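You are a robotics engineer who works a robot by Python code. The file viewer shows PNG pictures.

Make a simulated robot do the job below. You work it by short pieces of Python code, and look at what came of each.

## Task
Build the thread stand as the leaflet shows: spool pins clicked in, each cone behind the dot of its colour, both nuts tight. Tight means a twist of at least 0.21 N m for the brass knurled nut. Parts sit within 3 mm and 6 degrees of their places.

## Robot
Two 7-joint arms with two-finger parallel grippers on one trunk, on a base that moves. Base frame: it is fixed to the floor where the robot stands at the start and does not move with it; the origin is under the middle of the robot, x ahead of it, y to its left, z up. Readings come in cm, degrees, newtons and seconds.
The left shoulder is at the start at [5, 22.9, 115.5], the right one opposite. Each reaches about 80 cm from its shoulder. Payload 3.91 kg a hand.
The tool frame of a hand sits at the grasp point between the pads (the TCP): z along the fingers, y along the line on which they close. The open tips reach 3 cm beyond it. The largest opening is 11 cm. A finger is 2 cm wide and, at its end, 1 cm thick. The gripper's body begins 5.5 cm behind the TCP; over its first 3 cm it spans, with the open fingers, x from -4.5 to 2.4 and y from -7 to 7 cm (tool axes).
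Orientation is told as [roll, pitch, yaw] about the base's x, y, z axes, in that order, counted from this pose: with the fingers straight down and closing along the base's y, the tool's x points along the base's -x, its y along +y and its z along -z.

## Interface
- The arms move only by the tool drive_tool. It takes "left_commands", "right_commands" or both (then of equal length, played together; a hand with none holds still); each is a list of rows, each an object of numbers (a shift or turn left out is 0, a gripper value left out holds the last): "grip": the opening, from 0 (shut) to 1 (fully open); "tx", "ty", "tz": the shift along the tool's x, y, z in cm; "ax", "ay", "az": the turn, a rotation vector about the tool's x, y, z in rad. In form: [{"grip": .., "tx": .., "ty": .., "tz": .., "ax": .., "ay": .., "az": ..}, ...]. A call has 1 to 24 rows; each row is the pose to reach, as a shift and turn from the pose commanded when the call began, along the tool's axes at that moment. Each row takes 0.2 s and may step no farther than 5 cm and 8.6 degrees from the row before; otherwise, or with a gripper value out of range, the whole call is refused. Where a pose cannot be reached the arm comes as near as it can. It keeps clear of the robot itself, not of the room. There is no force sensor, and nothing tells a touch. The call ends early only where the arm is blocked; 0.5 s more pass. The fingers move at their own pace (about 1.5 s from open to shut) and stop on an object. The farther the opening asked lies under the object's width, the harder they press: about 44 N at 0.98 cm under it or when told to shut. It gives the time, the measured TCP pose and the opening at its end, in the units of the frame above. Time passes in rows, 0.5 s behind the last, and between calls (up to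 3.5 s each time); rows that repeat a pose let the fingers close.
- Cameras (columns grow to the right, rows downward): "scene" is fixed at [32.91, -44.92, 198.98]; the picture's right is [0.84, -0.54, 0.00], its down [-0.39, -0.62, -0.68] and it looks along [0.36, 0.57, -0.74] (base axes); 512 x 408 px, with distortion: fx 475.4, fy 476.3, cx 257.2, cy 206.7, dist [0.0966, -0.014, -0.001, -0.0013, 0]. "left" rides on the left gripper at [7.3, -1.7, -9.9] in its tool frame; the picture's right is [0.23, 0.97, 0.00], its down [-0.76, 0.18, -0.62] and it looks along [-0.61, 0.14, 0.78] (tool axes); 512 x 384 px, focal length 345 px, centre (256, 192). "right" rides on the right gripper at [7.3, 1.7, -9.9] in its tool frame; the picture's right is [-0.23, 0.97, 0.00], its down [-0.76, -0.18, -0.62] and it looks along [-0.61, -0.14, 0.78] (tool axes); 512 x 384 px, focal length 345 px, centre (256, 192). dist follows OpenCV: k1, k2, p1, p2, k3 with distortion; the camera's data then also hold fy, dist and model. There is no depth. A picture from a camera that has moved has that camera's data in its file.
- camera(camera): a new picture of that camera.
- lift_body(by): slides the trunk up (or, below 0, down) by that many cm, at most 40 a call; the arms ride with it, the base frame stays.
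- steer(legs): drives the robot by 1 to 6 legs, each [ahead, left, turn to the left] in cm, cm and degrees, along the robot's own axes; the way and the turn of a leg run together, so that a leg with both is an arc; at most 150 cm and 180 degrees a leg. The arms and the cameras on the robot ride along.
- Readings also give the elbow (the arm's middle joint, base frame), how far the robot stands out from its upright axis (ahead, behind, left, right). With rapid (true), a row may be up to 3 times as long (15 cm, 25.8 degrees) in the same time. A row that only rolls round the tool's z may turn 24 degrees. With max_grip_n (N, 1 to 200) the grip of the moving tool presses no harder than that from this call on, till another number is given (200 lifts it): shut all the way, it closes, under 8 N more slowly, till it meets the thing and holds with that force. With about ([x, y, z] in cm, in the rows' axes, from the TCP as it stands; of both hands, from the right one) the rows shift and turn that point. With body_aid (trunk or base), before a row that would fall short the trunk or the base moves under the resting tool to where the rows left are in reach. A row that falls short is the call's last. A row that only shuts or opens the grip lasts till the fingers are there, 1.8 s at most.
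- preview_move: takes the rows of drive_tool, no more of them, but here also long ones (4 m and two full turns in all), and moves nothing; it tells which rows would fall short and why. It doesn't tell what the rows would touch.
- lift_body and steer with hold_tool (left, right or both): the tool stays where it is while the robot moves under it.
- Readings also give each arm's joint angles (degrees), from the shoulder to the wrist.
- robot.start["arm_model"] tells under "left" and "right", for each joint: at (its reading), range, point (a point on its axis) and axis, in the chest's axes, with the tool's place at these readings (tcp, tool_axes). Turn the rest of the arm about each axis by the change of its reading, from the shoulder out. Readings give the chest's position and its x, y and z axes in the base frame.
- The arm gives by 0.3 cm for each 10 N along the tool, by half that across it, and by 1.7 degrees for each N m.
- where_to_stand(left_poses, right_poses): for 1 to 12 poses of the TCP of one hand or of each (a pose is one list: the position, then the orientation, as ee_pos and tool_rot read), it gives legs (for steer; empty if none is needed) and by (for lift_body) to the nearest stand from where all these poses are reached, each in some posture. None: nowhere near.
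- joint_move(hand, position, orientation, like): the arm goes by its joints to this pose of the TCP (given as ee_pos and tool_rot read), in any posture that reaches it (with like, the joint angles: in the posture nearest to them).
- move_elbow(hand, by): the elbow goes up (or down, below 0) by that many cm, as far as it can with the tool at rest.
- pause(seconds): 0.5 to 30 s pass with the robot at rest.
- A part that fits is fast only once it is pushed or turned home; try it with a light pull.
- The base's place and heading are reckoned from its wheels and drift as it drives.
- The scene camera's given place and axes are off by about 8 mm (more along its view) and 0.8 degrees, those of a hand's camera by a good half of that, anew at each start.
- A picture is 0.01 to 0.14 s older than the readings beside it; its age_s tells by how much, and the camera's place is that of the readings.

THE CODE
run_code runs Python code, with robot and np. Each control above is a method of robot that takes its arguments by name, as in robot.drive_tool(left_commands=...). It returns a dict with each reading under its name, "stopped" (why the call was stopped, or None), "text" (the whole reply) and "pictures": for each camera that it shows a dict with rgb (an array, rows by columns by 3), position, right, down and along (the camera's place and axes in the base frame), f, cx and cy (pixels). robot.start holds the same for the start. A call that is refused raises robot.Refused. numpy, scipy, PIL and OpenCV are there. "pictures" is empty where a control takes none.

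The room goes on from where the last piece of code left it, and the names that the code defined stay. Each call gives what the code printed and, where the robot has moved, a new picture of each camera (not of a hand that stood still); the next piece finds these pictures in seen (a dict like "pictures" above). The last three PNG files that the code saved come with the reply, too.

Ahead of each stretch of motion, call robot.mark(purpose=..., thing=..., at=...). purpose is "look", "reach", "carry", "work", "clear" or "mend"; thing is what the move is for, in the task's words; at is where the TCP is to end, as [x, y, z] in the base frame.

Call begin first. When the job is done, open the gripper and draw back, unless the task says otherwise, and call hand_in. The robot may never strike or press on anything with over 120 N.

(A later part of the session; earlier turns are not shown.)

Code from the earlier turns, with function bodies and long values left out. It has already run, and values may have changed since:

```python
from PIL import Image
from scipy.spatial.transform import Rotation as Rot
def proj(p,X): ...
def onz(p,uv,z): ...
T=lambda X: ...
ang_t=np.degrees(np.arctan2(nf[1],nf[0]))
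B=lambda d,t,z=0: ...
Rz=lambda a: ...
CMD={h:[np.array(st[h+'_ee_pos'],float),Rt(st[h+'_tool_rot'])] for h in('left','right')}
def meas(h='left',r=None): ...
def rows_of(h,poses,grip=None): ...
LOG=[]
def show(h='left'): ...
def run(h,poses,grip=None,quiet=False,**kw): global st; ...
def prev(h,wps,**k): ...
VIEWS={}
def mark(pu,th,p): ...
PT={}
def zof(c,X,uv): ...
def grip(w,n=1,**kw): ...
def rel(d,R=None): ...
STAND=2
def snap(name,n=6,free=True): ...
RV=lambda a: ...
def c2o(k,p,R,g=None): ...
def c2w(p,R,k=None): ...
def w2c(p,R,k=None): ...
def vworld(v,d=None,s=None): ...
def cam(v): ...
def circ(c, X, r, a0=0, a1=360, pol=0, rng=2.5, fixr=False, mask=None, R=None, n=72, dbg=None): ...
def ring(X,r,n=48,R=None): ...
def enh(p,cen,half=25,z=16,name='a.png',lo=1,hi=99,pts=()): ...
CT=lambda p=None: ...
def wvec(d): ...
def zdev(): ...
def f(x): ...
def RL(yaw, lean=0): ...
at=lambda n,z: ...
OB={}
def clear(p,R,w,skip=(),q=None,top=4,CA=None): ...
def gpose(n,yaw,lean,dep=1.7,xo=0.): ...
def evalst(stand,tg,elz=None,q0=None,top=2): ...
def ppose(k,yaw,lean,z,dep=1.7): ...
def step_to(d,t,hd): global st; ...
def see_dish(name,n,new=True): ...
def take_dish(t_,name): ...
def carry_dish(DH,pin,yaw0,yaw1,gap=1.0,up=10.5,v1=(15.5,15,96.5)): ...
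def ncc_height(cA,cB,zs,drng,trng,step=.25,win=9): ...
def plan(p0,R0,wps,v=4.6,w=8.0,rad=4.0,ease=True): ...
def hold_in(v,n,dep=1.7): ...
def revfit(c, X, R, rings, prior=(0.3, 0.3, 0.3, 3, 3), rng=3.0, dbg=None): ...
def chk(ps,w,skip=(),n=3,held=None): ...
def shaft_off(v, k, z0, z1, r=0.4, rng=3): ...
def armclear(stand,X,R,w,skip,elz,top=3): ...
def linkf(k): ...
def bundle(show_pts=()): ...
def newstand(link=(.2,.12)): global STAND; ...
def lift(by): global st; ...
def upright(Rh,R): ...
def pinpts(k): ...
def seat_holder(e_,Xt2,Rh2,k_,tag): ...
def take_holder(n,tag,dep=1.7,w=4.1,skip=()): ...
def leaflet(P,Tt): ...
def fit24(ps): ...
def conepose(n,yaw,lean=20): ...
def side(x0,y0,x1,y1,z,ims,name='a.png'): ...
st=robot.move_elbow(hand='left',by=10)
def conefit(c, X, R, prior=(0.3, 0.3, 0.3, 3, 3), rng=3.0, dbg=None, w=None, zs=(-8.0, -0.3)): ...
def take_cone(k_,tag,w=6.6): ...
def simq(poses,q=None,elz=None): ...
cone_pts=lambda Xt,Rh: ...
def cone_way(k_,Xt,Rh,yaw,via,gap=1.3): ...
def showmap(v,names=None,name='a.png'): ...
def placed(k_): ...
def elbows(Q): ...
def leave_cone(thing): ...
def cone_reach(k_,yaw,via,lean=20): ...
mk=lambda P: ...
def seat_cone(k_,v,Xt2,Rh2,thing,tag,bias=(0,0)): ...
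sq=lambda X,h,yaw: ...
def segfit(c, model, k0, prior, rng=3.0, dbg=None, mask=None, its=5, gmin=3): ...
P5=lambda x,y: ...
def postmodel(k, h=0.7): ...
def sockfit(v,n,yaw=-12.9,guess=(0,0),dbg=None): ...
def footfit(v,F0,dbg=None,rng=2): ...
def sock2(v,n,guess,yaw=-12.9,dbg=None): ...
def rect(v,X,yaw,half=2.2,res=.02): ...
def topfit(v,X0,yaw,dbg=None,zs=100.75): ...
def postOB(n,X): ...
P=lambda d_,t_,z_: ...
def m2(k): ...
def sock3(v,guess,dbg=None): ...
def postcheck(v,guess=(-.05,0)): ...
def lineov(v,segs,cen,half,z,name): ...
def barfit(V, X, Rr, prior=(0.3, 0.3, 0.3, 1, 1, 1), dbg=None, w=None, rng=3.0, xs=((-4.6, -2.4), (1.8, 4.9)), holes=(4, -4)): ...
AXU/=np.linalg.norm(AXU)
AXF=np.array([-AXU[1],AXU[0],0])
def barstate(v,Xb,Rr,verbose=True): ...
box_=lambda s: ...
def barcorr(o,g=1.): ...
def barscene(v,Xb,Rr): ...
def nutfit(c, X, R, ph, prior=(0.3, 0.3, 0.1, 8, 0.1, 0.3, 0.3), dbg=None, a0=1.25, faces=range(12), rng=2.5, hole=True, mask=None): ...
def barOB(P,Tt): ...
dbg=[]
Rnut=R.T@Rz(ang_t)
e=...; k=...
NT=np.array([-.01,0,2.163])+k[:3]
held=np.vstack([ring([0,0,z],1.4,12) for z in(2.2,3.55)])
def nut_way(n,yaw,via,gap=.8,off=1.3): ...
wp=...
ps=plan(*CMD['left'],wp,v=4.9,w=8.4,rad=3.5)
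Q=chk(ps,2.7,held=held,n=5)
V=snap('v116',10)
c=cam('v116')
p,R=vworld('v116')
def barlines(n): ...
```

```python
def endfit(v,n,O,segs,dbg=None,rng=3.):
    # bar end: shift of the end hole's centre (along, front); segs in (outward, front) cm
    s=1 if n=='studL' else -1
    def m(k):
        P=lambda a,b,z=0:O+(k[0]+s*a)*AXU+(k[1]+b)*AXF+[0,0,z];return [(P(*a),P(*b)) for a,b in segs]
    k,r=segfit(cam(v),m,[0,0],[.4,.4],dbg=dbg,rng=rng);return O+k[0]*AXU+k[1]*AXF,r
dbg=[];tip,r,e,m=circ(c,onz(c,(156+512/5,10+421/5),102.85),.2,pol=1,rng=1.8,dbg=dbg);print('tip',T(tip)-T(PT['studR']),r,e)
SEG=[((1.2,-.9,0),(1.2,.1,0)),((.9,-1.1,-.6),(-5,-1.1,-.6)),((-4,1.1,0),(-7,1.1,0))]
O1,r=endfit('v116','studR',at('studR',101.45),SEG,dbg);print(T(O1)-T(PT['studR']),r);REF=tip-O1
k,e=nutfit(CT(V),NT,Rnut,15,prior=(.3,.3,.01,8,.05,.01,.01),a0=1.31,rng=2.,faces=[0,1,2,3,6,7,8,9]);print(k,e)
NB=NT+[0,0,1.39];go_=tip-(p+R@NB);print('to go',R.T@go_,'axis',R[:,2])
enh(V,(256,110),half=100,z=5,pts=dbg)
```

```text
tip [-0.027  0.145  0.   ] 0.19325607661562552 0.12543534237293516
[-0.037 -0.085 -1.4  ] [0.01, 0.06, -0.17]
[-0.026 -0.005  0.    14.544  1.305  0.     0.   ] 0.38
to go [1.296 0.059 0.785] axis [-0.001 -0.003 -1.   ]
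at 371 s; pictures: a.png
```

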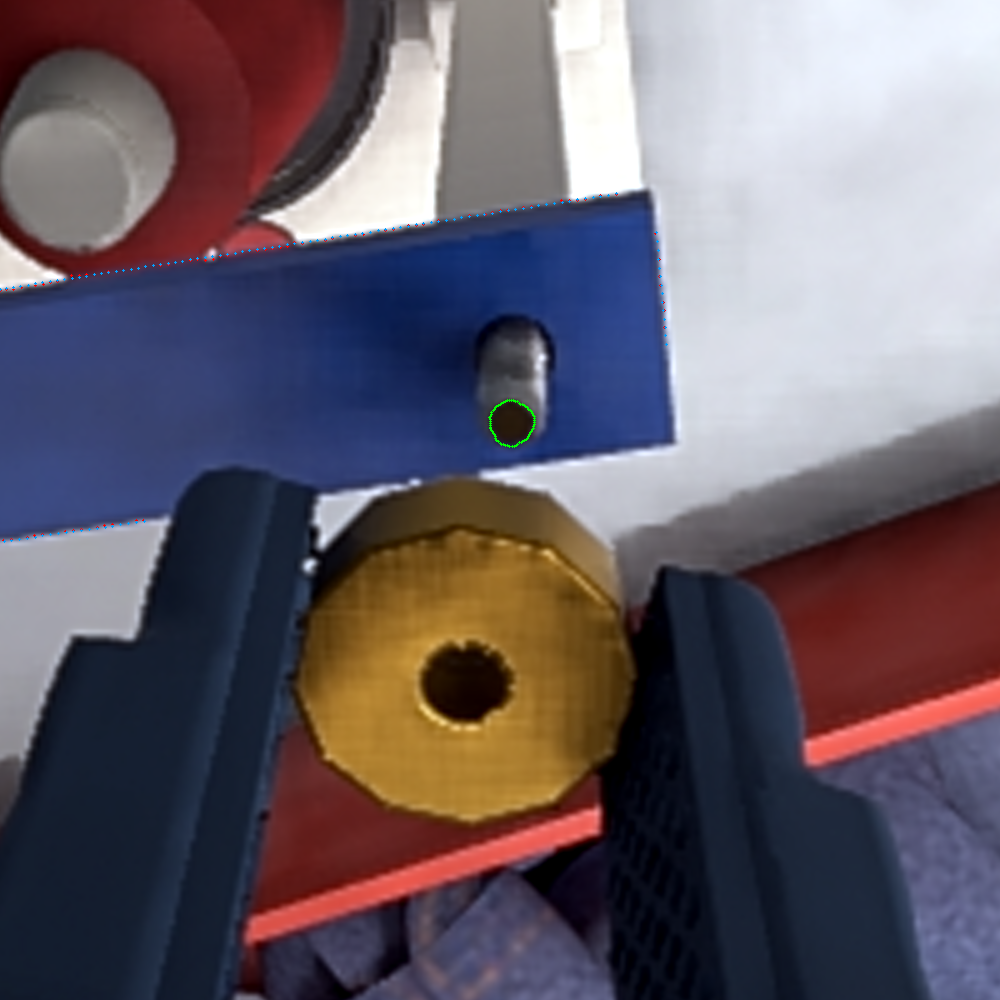

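```python
d=wvec([go_[0],go_[1],0])
run('left',[rel(d*f-[0,0,z]) for f,z in((.45,.1),(.88,.35),(1,.55))],0)
def nutcheck(v,n,SEG,REF,O,free=False,pic=True):
    V=snap(v,10,free=free);dbg=[];O2,r=endfit(v,n,O,SEG,dbg,rng=4);p,R=vworld(v);g=O2+REF-(p+R@NB);print('to go',R.T@g,r,'zdev',zdev())
    if pic:enh(V,(256,110),half=100,z=5,pts=dbg)
    return g
g=nutcheck('v117','studR',SEG,REF,O1)
```

```text
left t 371.5 pos [ 97.74  72.65 106.66] rpy [0.1, 0.1, 154.8] w 2.68 dev [-0.115  0.141  0.154] q [ 89. 129. -83.  81.  90. -97. 162.] elbT [ 17.  61. 122.] stop None
to go [-0.008 -0.083  0.219] [0.01, -0.04, 0.15] zdev 0.10680749022309044
at 371 s; pictures: scene, left, a.png
```

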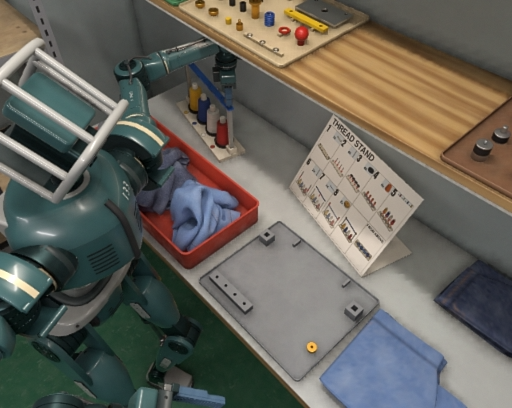

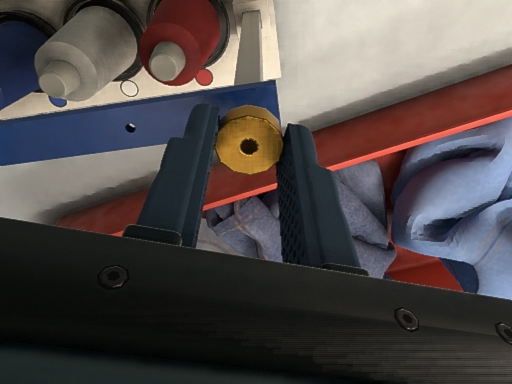

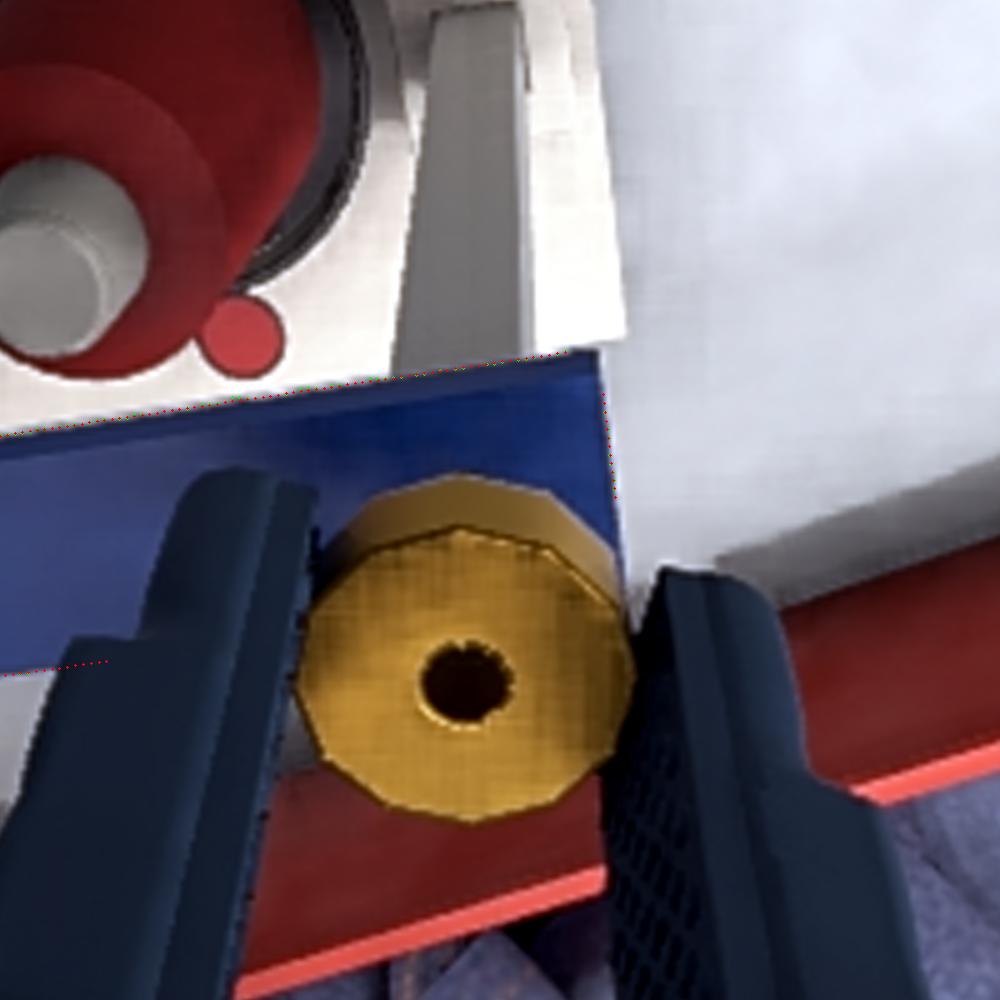

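```python
d=wvec([g[0],g[1],0])*.7
run('left',[rel(d-[0,0,z]) for z in(.15,.4,.6)],0)
g=nutcheck('v118','studR',SEG,REF,O1)
V=VIEWS['v118'];k,e=nutfit(CT(V),NT,Rnut,15,prior=(.3,.3,.01,8,.05,.01,.01),a0=1.31,rng=2.,faces=[0,1,2,3,6,7,8,9]);print(k,e)
```

```text
left t 372.3 pos [ 97.73  72.67 105.94] rpy [0.1, 0.0, 154.8] w 2.68 dev [-0.145  0.106  0.034] q [ 90. 129. -84.  81.  89. -96. 161.] elbT [ 17.  60. 122.] stop None
to go [-0.058  0.003 -0.416] [-0.03, -0.02, 0.09] zdev -0.013193891476163344
[-0.027 -0.008  0.    14.524  1.304  0.     0.   ] 0.36
at 372 s; pictures: scene, left, a.png
```

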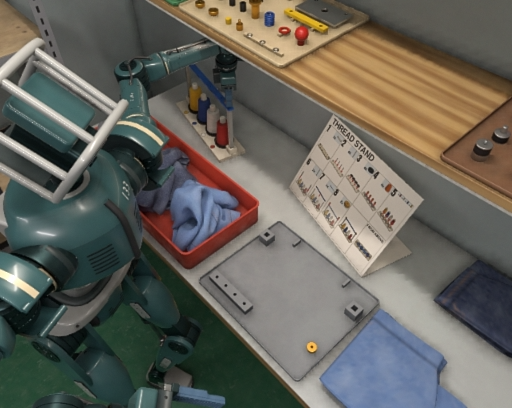

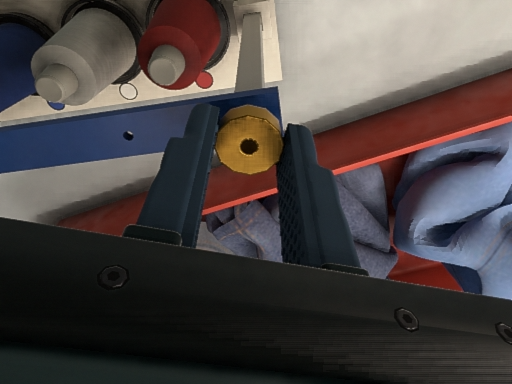

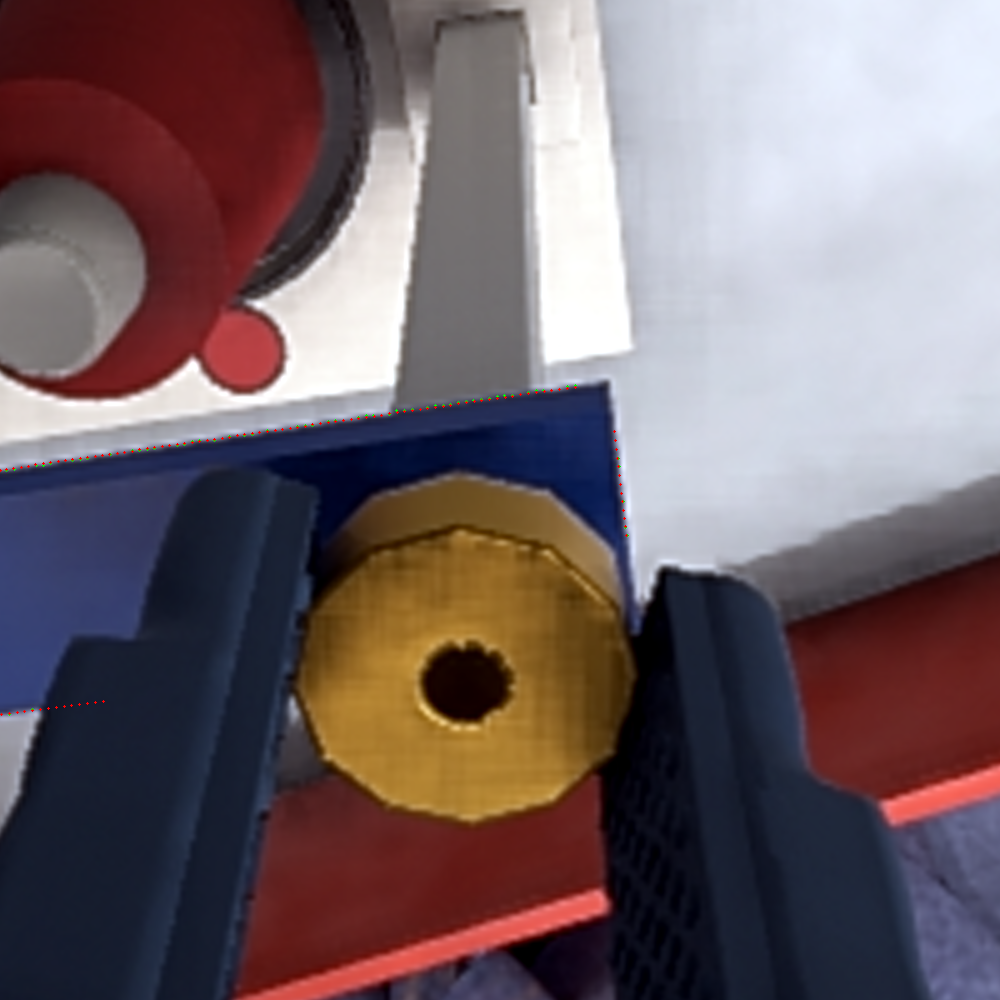

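```python
run('left',[rel([0,0,-z]) for z in(.2,.4)],0)
g=nutcheck('v119','studR',SEG,REF,O1)
V=VIEWS['v119'];k,e=nutfit(CT(V),NT,Rnut,15,prior=(.3,.3,.01,8,.05,.01,.01),a0=1.31,rng=2.,faces=[0,1,2,3,6,7,8,9]);print(k,e)
```

```text
left t 373.0 pos [ 97.73  72.8  105.37] rpy [0.1, 0.1, 154.9] w 2.68 dev [-0.145  0.236 -0.136] q [ 90. 129. -85.  81.  89. -95. 161.] elbT [ 17.  61. 122.] stop None
to go [ 0.002  0.012 -0.911] [-0.02, 0.07, -0.28] zdev -0.1831948126089884
[-0.018 -0.002 -0.    15.546  1.311 -0.    -0.   ] 0.4
at 373 s; pictures: scene, left, a.png
```

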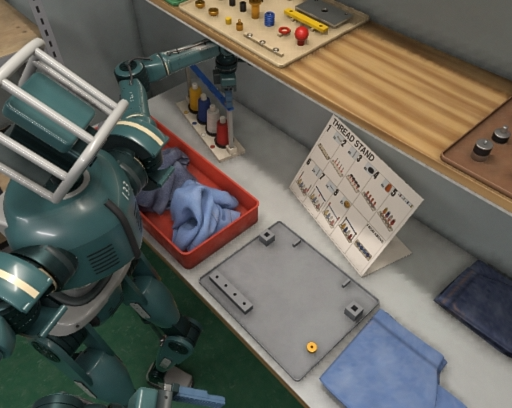

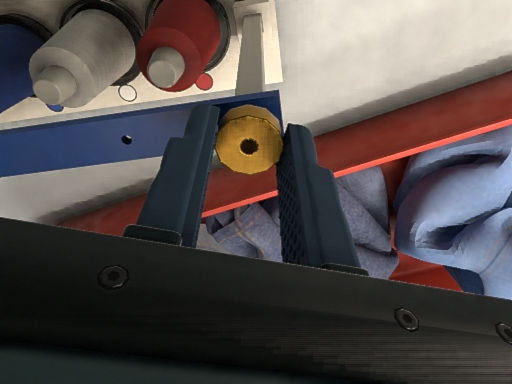

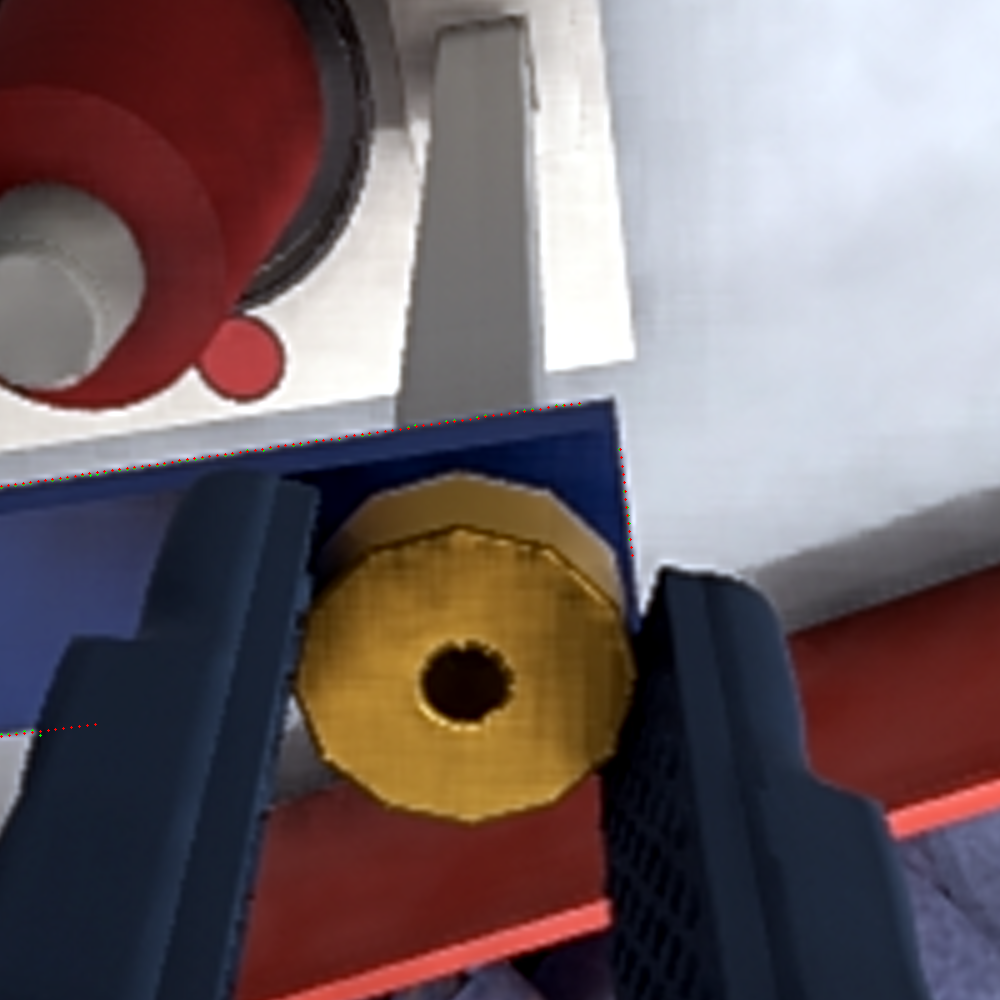

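```python
run('left',[rel([0,0,-z]) for z in(.2,.4)],0)
g=nutcheck('v120','studR',SEG,REF,O1)
V=VIEWS['v120'];k,e=nutfit(CT(V),NT,Rnut,15,prior=(.3,.3,.01,8,.05,.01,.01),a0=1.31,rng=2.,faces=[0,1,2,3,6,7,8,9]);print(k,e)
```

```text
left t 373.7 pos [ 97.7   72.59 105.41] rpy [0.1, 0.1, 154.9] w 2.68 dev [-0.175  0.026  0.304] q [ 90. 129. -85.  81.  89. -95. 161.] elbT [ 17.  61. 122.] stop None
to go [-0.033  0.004 -0.997] [-0.0, -0.01, 0.11] zdev 0.256804266258186
[-0.026 -0.011  0.    14.6    1.305  0.     0.   ] 0.36
at 374 s; pictures: scene, a.png
```

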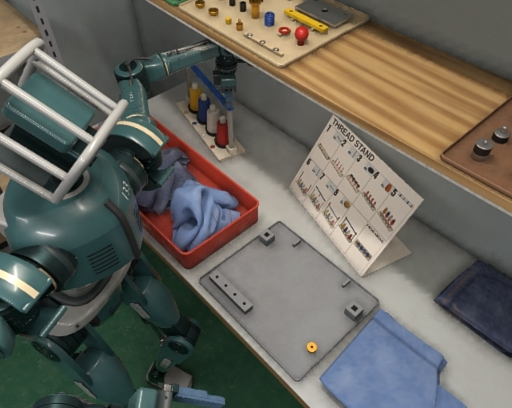

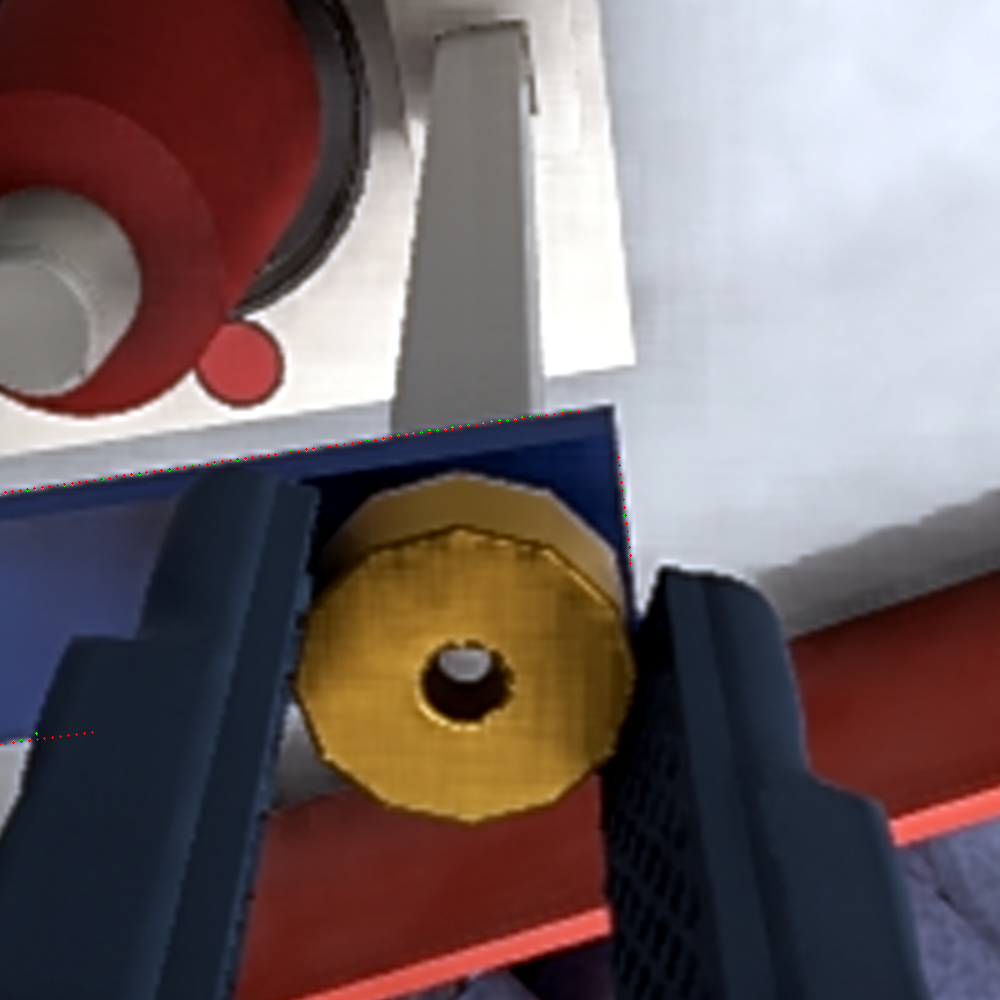

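```python
print([l for l in st['text'].split('\n') if 'allow' in l])
def turn_rows(deg,dz=0.,g=None,p_off=None):
    p0,R0=CMD['left'];n=int(np.ceil(abs(deg)/23.8-1e-6));
    w=np.ones(n)
    if abs(deg)>100:
        n=int(np.ceil(abs(deg)/23.8+1));w=np.array([.6]+[1.]*(n-2)+[.5])
    f=np.cumsum(w)/w.sum()
    return [(p0+np.array([0,0,dz])*x,R0@RV([0,0,deg*x])) for x in f]
def yawdev():
    return np.degrees(Rot.from_matrix(meas()[1].T@c2o(STAND,*CMD['left'])[1]).as_rotvec())
print(yawdev())
ps=turn_rows(325);print(len(ps));print(robot.preview_move(left_commands=rows_of('left',ps))['text'])
```

```text
["left joints allow a turn about the tool's z of: [330.0, -10.0]"]
[ 0.1   -0.1   -0.093]
15
left hand would fall short: row 9, 10, 11, 12, 13, 14 (row 9: joint 5, 7 at its end (1 is at the shoulder); short by 0.2 cm and 120.0 degrees; another posture of the arm reaches the last pose; with body_aid the robot looks for a place from which the rows are in reach)
at 374 s; pictures: scene
```

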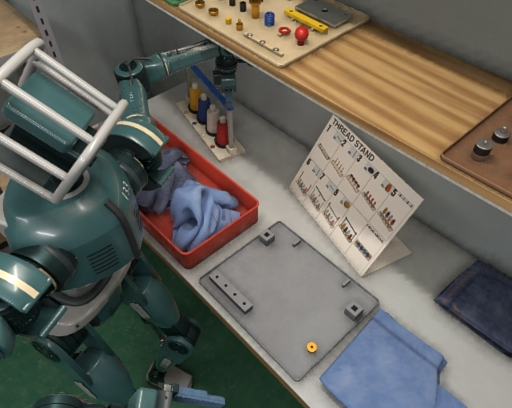

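```python
def roll_rows(deg,dz=0.,g=None,sh=(0,0,0)):
    n=int(np.ceil(abs(deg)/23.8-1e-6));w=np.ones(n)
    if abs(deg)>100:n=int(np.ceil(abs(deg)/23.8+.9));w=np.array([.6]+[1.]*(n-2)+[.5])
    f=np.cumsum(w)/w.sum();t=CMD['left'][1].T@(np.array(sh)+[0,0,dz]);rows=[]
    for x in f:
        r=dict(az=float(np.radians(deg*x)))
        if np.abs(t).max()>0:r.update(tx=float(t[0]*x),ty=float(t[1]*x),tz=float(t[2]*x))
        if g is not None:r['grip']=g/11
        rows.append(r)
    return rows
def drive(rows,quiet=False,**kw):
    global st
    r=robot.drive_tool(left_commands=rows,**kw);st=r;LOG.append(r)
    if r['stopped']:print('STOPPED',r['text']);CMD['left']=list(meas());return False
    a=rows[-1];p0,R0=CMD['left'];CMD['left']=[p0+R0@[a.get(k,0) for k in('tx','ty','tz')],R0@Rot.from_rotvec([a.get(k,0) for k in('ax','ay','az')]).as_matrix()]
    if not quiet:show();print('  zdev %.2f'%zdev(),'rot dev',yawdev())
    return True
print(robot.preview_move(left_commands=roll_rows(322,-.05,0))['text'])
```

```text
every row is in reach
at 374 s; pictures: scene
```

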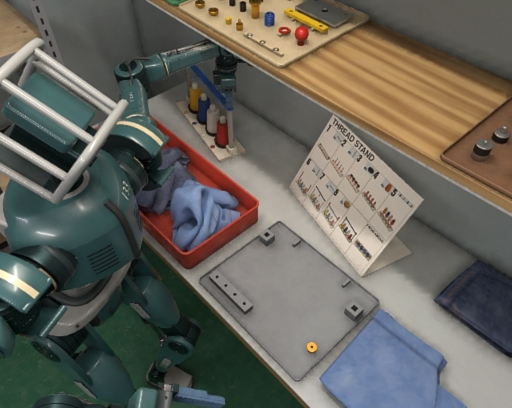

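```python
mark('work','brass nut',CMD['left'][0])
drive(roll_rows(326,0,0))
V=snap('v121',10,free=False);p,R=vworld('v121');print(T(p),T(vworld('v120')[0]))
dbg=[];k,e=nutfit(CT(V),NT,Rnut,15,prior=(.3,.3,.01,8,.05,.01,.01),a0=1.31,rng=2.5,faces=[0,1,2,3,6,7,8,9],dbg=dbg);print(k,e)
c=cam('v121');enh(V,(256,110),half=100,z=5,pts=[proj(c,np.vstack(barlines('studR')))]+dbg)
```

```text
left t 377.0 pos [ 97.67  72.64 105.17] rpy [0.1, 0.1, -171.3] w 2.68 dev [-0.205  0.076  0.064] q [  89.  130.  -85.   81.   90.  -94. -165.] elbT [ 17.  61. 122.] stop None
  zdev 0.02 rot dev [ 0.1   -0.1   -0.293]
[ 46.105  54.569 105.215] [ 46.127  54.497 105.406]
[-0.024 -0.003 -0.    15.188  1.32  -0.    -0.   ] 0.43
at 377 s; pictures: scene, left, a.png
```

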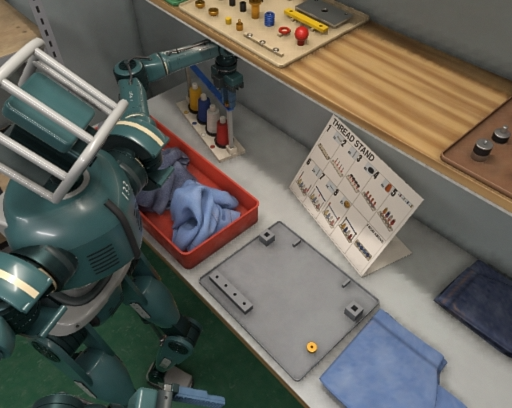

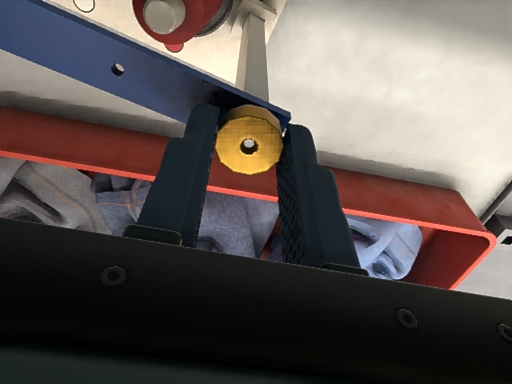

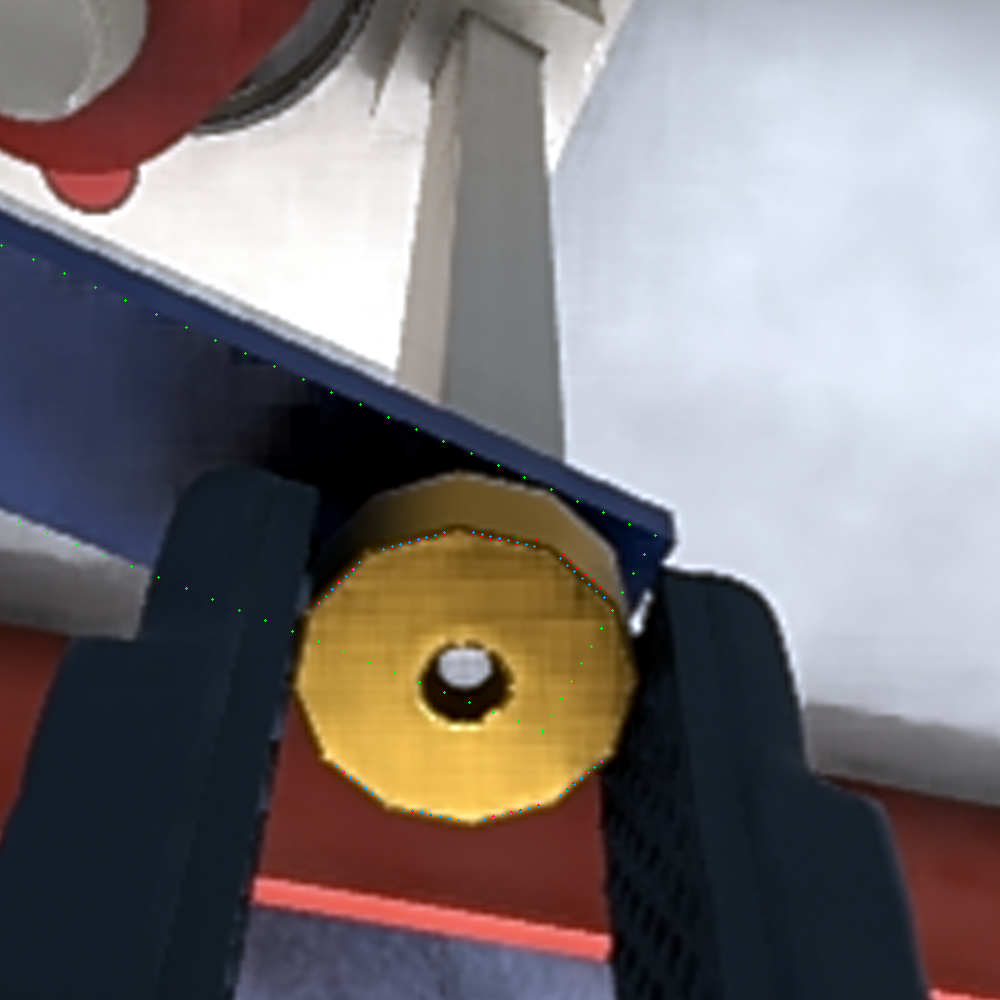

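```python
def tipdepth(v,guess=.3,pic=None):
    V=VIEWS[v];c=CT(V);Rz_=np.diag([1.,-1,-1]);dbg=[]
    H,r,e,m=circ(c,NT,.36,120,240,rng=2.5,R=Rz_,dbg=dbg)
    k,e2=nutfit(c,NT,Rnut,15,prior=(.3,.3,.01,8,.05,.01,.01),a0=1.31,rng=2.5,faces=[0,1,2,3,6,7,8,9]);C=NT+k[:3]
    X,r2,e3,m=circ(c,NT+[0,0,guess],.2,70,290,pol=-1,rng=2.,R=Rz_,fixr=True,dbg=dbg)
    z=zof(c,NT+[0,0,guess],proj(c,X))-NT[2];print(v,'tip depth %.3f'%z,'res %.2f'%e3,'nut shift',k[:2].round(3),'ang %.1f'%k[3])
    return enh(V,(249,146),half=16,z=16,name=None,pts=dbg)
Image.fromarray(np.hstack([tipdepth('v120',.4),tipdepth('v121',.3)])).save('a.png')
```

```text
v120 tip depth 0.338 res 0.08 nut shift [-0.025 -0.011] ang 15.0
v121 tip depth 0.248 res 0.09 nut shift [-0.024 -0.003] ang 15.2
at 377 s; pictures: a.png
```

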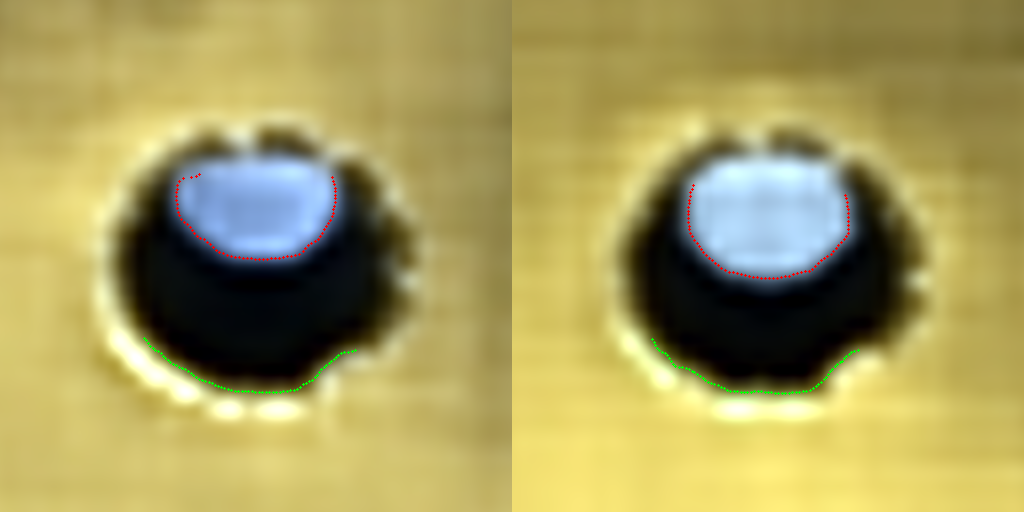

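```python
def rewind(deg=330,F=12):
    rows=[dict(grip=3.6/11)]+roll_rows(-deg,0,3.6);rows.append(dict(rows[-1],grip=0.))
    return drive(rows,max_grip_n=F)
rewind()
V=snap('v122',8,free=False);a=tipdepth('v122',.25)
try:drive(roll_rows(330,-.12,0))
except robot.Refused as ex:
    print('refused',ex);drive(roll_rows(330,0,0))
V=snap('v123',8,free=False);b=tipdepth('v123',.16);Image.fromarray(np.hstack([a,b])).save('a.png')
```

```text
left t 382.0 pos [ 97.69  72.59 105.04] rpy [0.0, 0.0, 158.9] w 2.68 dev [-0.185  0.026 -0.066] q [ 91. 129. -86.  81.  88. -95. 165.] elbT [ 17.  61. 122.] stop None
  zdev -0.11 rot dev [-0.    -0.    -0.093]
v122 tip depth -0.017 res 0.09 nut shift [-0.181  0.012] ang 14.8
left t 385.6 pos [ 97.75  72.84 105.  ] rpy [0.1, -0.1, -171.2] w 2.68 dev [-0.125  0.276  0.014] q [  89.  130.  -86.   81.   90.  -93. -165.] elbT [ 17.  61. 122.] stop None
  zdev -0.03 rot dev [ 0.1    0.1   -0.193]
v123 tip depth -0.115 res 0.08 nut shift [-0.179  0.019] ang 14.0
at 386 s; pictures: scene, a.png
```

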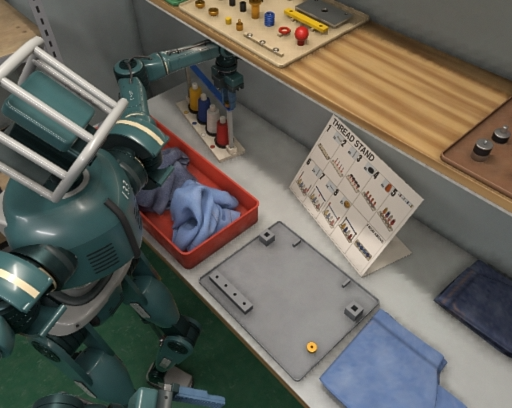

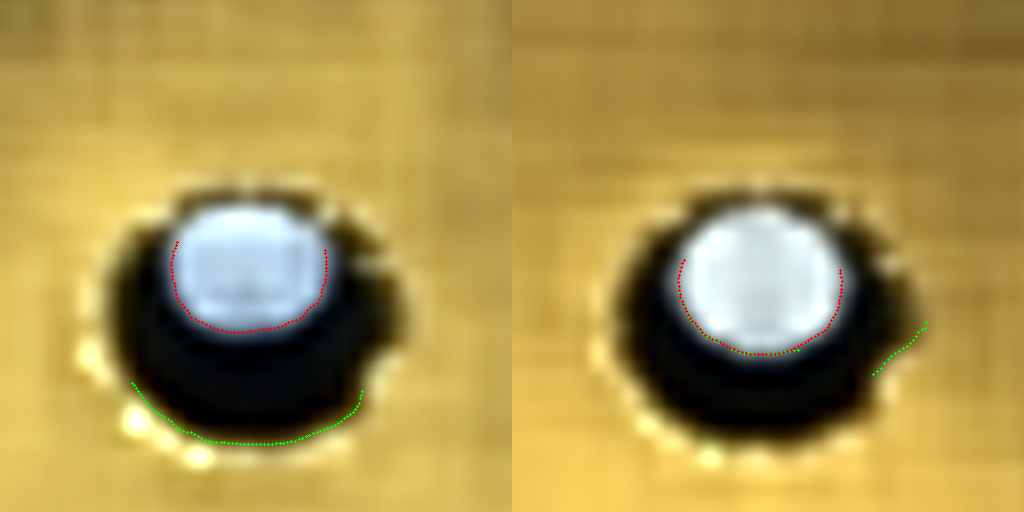

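```python
NC=NT+[-.18,.015,0]
def tipdepth(v,guess=.3):
    global NC
    V=VIEWS[v];c=CT(V);Rz_=np.diag([1.,-1,-1]);dbg=[];best=None
    for ph in(15,5,25):
        k,e2=nutfit(c,NC,Rnut,ph,prior=(.3,.3,.01,8,.05,.01,.01),a0=1.31,rng=4,faces=[0,1,2,3,6,7,8,9])
        if best is None or e2<best[1]-.03:best=(k,e2)
    k=best[0];C=NC+k[:3];NC=C
    X,r2,e3,m=circ(c,C+[0,0,guess],.2,70,290,pol=-1,rng=2.,R=Rz_,fixr=True,dbg=dbg)
    z=zof(c,C+[0,0,guess],proj(c,X))-C[2];print(v,'tip depth %.3f'%z,'res %.2f'%e3,'nut',C[:2].round(3),'ang %.1f'%k[3],'w',V['w'])
    return enh(V,tuple(proj(c,C)),half=40,z=6,name=None,pts=dbg)
for v,g_ in(('v122',.27),('v123',.18)):tipdepth(v,g_)
rewind();V=snap('v124',8,free=False);a=tipdepth('v124',.18)
drive(roll_rows(165,-.04,0));V=snap('v125',8,free=False);b=tipdepth('v125',.13);Image.fromarray(np.hstack([a,b])).save('a.png')
```

```text
v122 tip depth 0.275 res 0.08 nut [-0.183  0.04 ] ang 14.6 w 2.68
v123 tip depth 0.169 res 0.08 nut [-0.178  0.048] ang 14.1 w 2.68
left t 390.3 pos [ 97.74  72.89 105.02] rpy [0.0, 0.0, 159.3] w 2.68 dev [-0.135  0.326  0.034] q [ 91. 130. -86.  81.  89. -95. 166.] elbT [ 17.  61. 121.] stop None
  zdev -0.01 rot dev [-0.    -0.     0.307]
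v124 tip depth 0.179 res 0.09 nut [-0.108  0.036] ang 15.8 w 2.68
left t 392.3 pos [ 97.71  72.87 104.98] rpy [-0.3, -0.1, -6.1] w 2.68 dev [-0.165  0.306  0.034] q [ 90. 130. -86.  81.  90. -94.   0.] elbT [ 17.  61. 122.] stop None
  zdev -0.01 rot dev [-0.3    0.1   -0.093]
v125 tip depth 0.218 res 0.07 nut [-0.158  0.036] ang 15.1 w 2.68
at 392 s; pictures: scene, left, a.png
```

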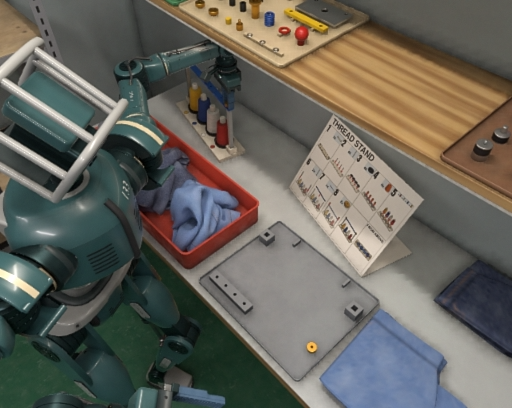

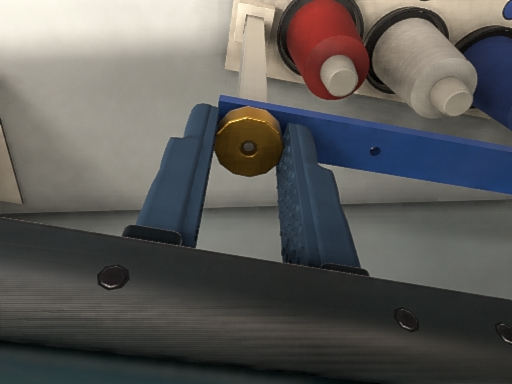

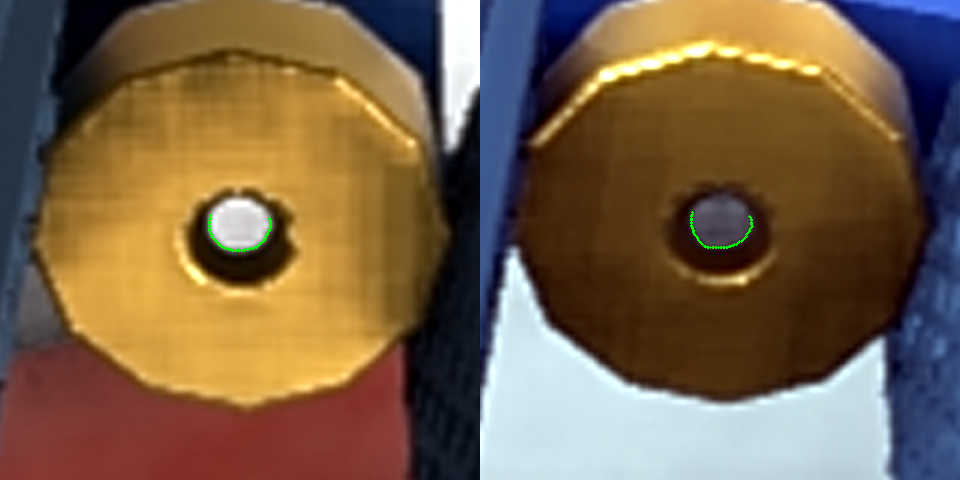

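```python
NC=np.array([-.108,.036,2.163])
drive(roll_rows(165,-.05,0));V=snap('v126',8,free=False);b=tipdepth('v126',.09);Image.fromarray(np.hstack([a,b])).save('a.png')
```

```text
left t 394.2 pos [ 97.74  72.62 104.94] rpy [0.1, -0.3, -171.2] w 2.68 dev [-0.135  0.056  0.044] q [  89.  130.  -86.   81.   90.  -94. -165.] elbT [ 17.  61. 122.] stop None
  zdev -0.00 rot dev [ 0.099  0.3   -0.193]
v126 tip depth 0.078 res 0.13 nut [-0.108  0.043] ang 16.6 w 2.68
at 394 s; pictures: scene, left, a.png
```

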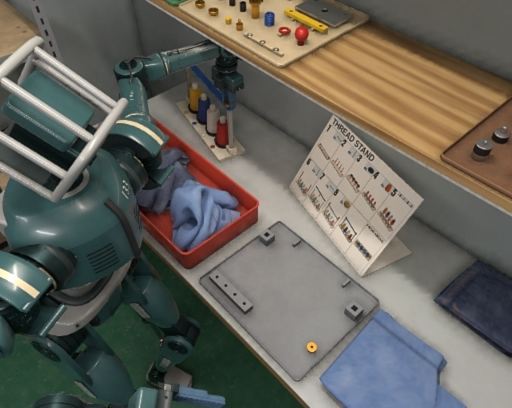

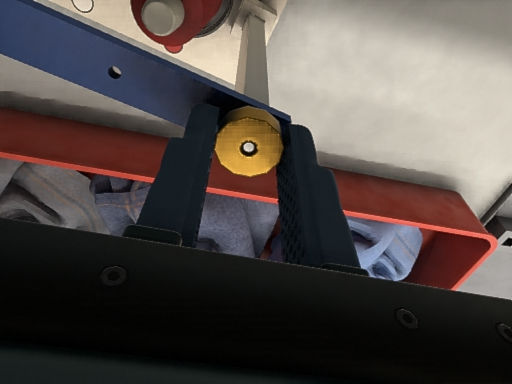

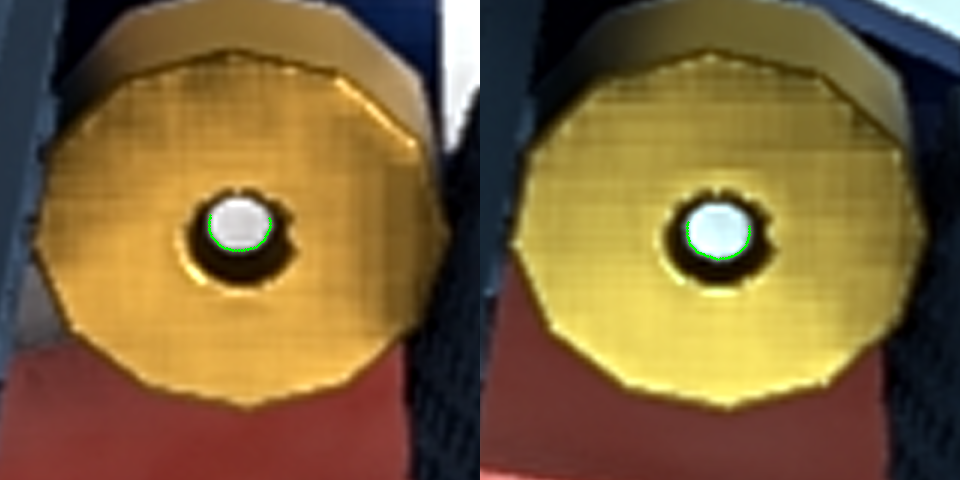

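```python
rewind();V=snap('v127',8,free=False);ims=[tipdepth('v127',.08)];done=0
for i in range(3):
    drive(roll_rows(110,-.03,0));done+=110;v='v128%d'%i;V=snap(v,8,free=False);ims.append(tipdepth(v,.04))
    if yawdev()[2]>.2 or st['left_gripper_width']>2.71:break
print(done);Image.fromarray(np.hstack(ims)).save('a.png')
```

```text
left t 399.2 pos [ 97.75  72.62 104.94] rpy [0.1, -0.2, 159.1] w 2.68 dev [-0.125  0.056  0.044] q [ 91. 129. -86.  81.  89. -95. 166.] elbT [ 17.  61. 122.] stop None
  zdev -0.00 rot dev [0.1   0.2   0.107]
v127 tip depth 0.090 res 0.11 nut [-0.145  0.042] ang 15.0 w 2.68
left t 400.8 pos [ 97.8   72.59 104.88] rpy [-0.2, -0.2, 48.8] w 2.68 dev [-0.075  0.026  0.014] q [ 89. 130. -86.  81.  90. -94.  55.] elbT [ 17.  61. 122.] stop None
  zdev -0.03 rot dev [-0.2    0.2   -0.193]
v1280 tip depth 0.137 res 0.11 nut [-0.192  0.022] ang 15.1 w 2.68
left t 402.3 pos [ 97.84  72.6  104.84] rpy [-0.1, -0.2, -61.3] w 2.68 dev [-0.035  0.036  0.004] q [ 90. 130. -86.  81.  90. -94. -55.] elbT [ 17.  61. 122.] stop None
  zdev -0.04 rot dev [-0.101  0.2   -0.293]
v1281 tip depth 0.053 res 0.07 nut [-0.161  0.015] ang 15.2 w 2.68
left t 403.8 pos [ 97.57  72.66 104.85] rpy [0.0, -0.2, -171.2] w 2.68 dev [-0.305  0.096  0.044] q [  88.  129.  -86.   81.   91.  -93. -165.] elbT [ 17.  61. 122.] stop None
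  zdev -0.00 rot dev [-0.     0.2   -0.193]
v1282 tip depth -0.013 res 0.14 nut [-0.139  0.046] ang 16.4 w 2.68
330
at 404 s; pictures: scene, a.png
```

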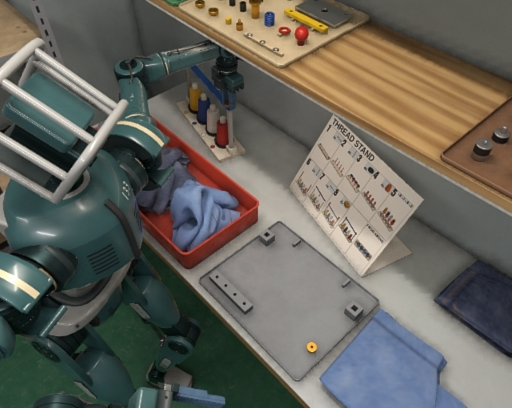

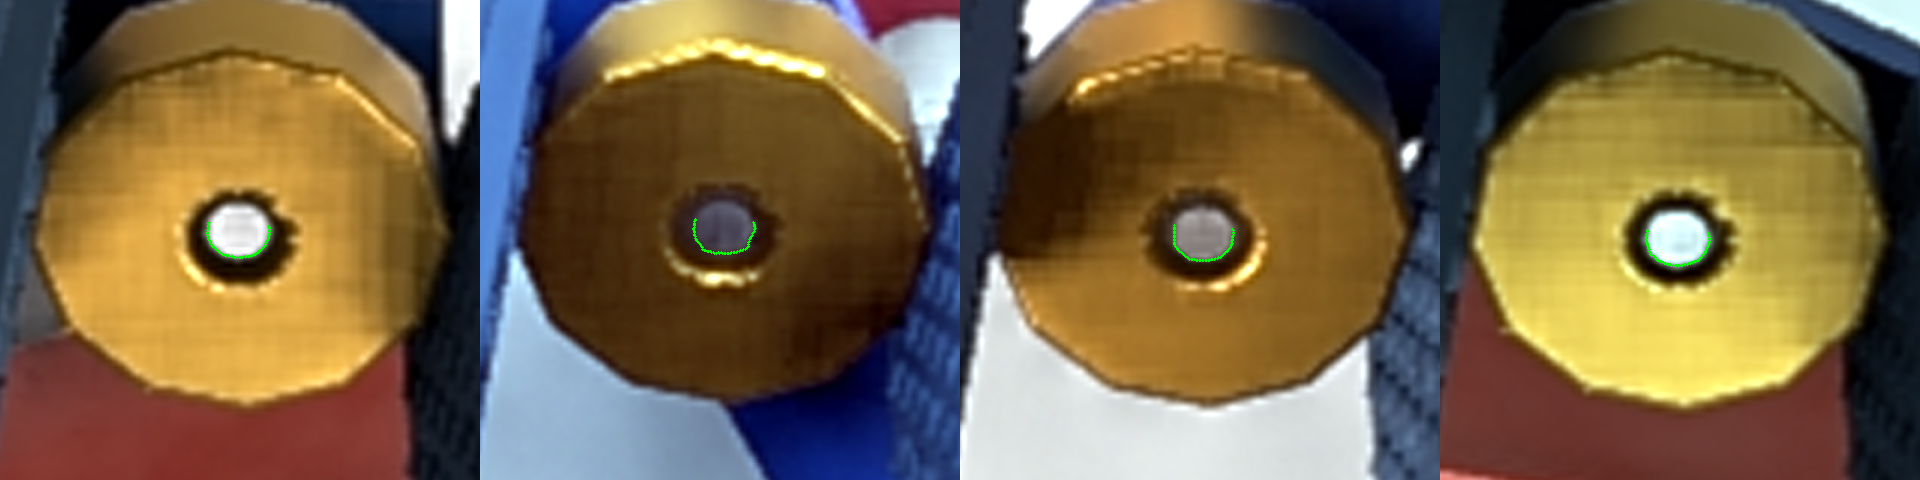

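```python
rewind();V=snap('v129',8,free=False);ims=[tipdepth('v129',0.)];done=0
for i,dg in enumerate((94,47,47,70,70)):
    drive(roll_rows(dg,-dg/3600,0));done+=dg;v='v130%d'%i;V=snap(v,8,free=False);ims.append(tipdepth(v,-.03))
    if yawdev()[2]>.15 or st['left_gripper_width']>2.7:break
print(done);Image.fromarray(np.hstack(ims[-4:])).save('a.png')
```

```text
left t 408.5 pos [ 97.56  72.71 104.88] rpy [0.0, -0.2, 159.2] w 2.68 dev [-0.315  0.146  0.074] q [ 91. 129. -86.  81.  89. -95. 166.] elbT [ 17.  61. 121.] stop None
  zdev 0.03 rot dev [0.    0.2   0.207]
v129 tip depth -0.018 res 0.04 nut [-0.113  0.034] ang 16.3 w 2.68
left t 409.7 pos [ 97.61  72.74 104.85] rpy [-0.3, -0.1, 64.9] w 2.68 dev [-0.265  0.176  0.07 ] q [ 90. 130. -86.  81.  89. -94.  71.] elbT [ 17.  61. 122.] stop None
  zdev 0.02 rot dev [-0.3    0.1   -0.093]
v1300 tip depth 0.051 res 0.11 nut [-0.161  0.006] ang 15.6 w 2.68
left t 410.5 pos [ 97.63  72.69 104.84] rpy [-0.2, -0.2, 18.1] w 2.68 dev [-0.245  0.126  0.073] q [ 89. 130. -86.  81.  90. -93.  25.] elbT [ 17.  61. 122.] stop None
  zdev 0.03 rot dev [-0.2    0.2    0.107]
v1301 tip depth 0.045 res 0.13 nut [-0.144  0.026] ang 16.0 w 2.68
left t 411.5 pos [ 97.58  72.72 104.84] rpy [-0.2, -0.1, -28.8] w 2.75 dev [-0.295  0.156  0.086] q [ 90. 130. -86.  81.  90. -94. -22.] elbT [ 17.  61. 122.] stop None
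  zdev 0.04 rot dev [-0.2    0.1    0.207]
v1302 tip depth 0.053 res 0.13 nut [-0.252  0.039] ang 28.7 w 2.75
188
at 412 s; pictures: scene, left, a.png
```

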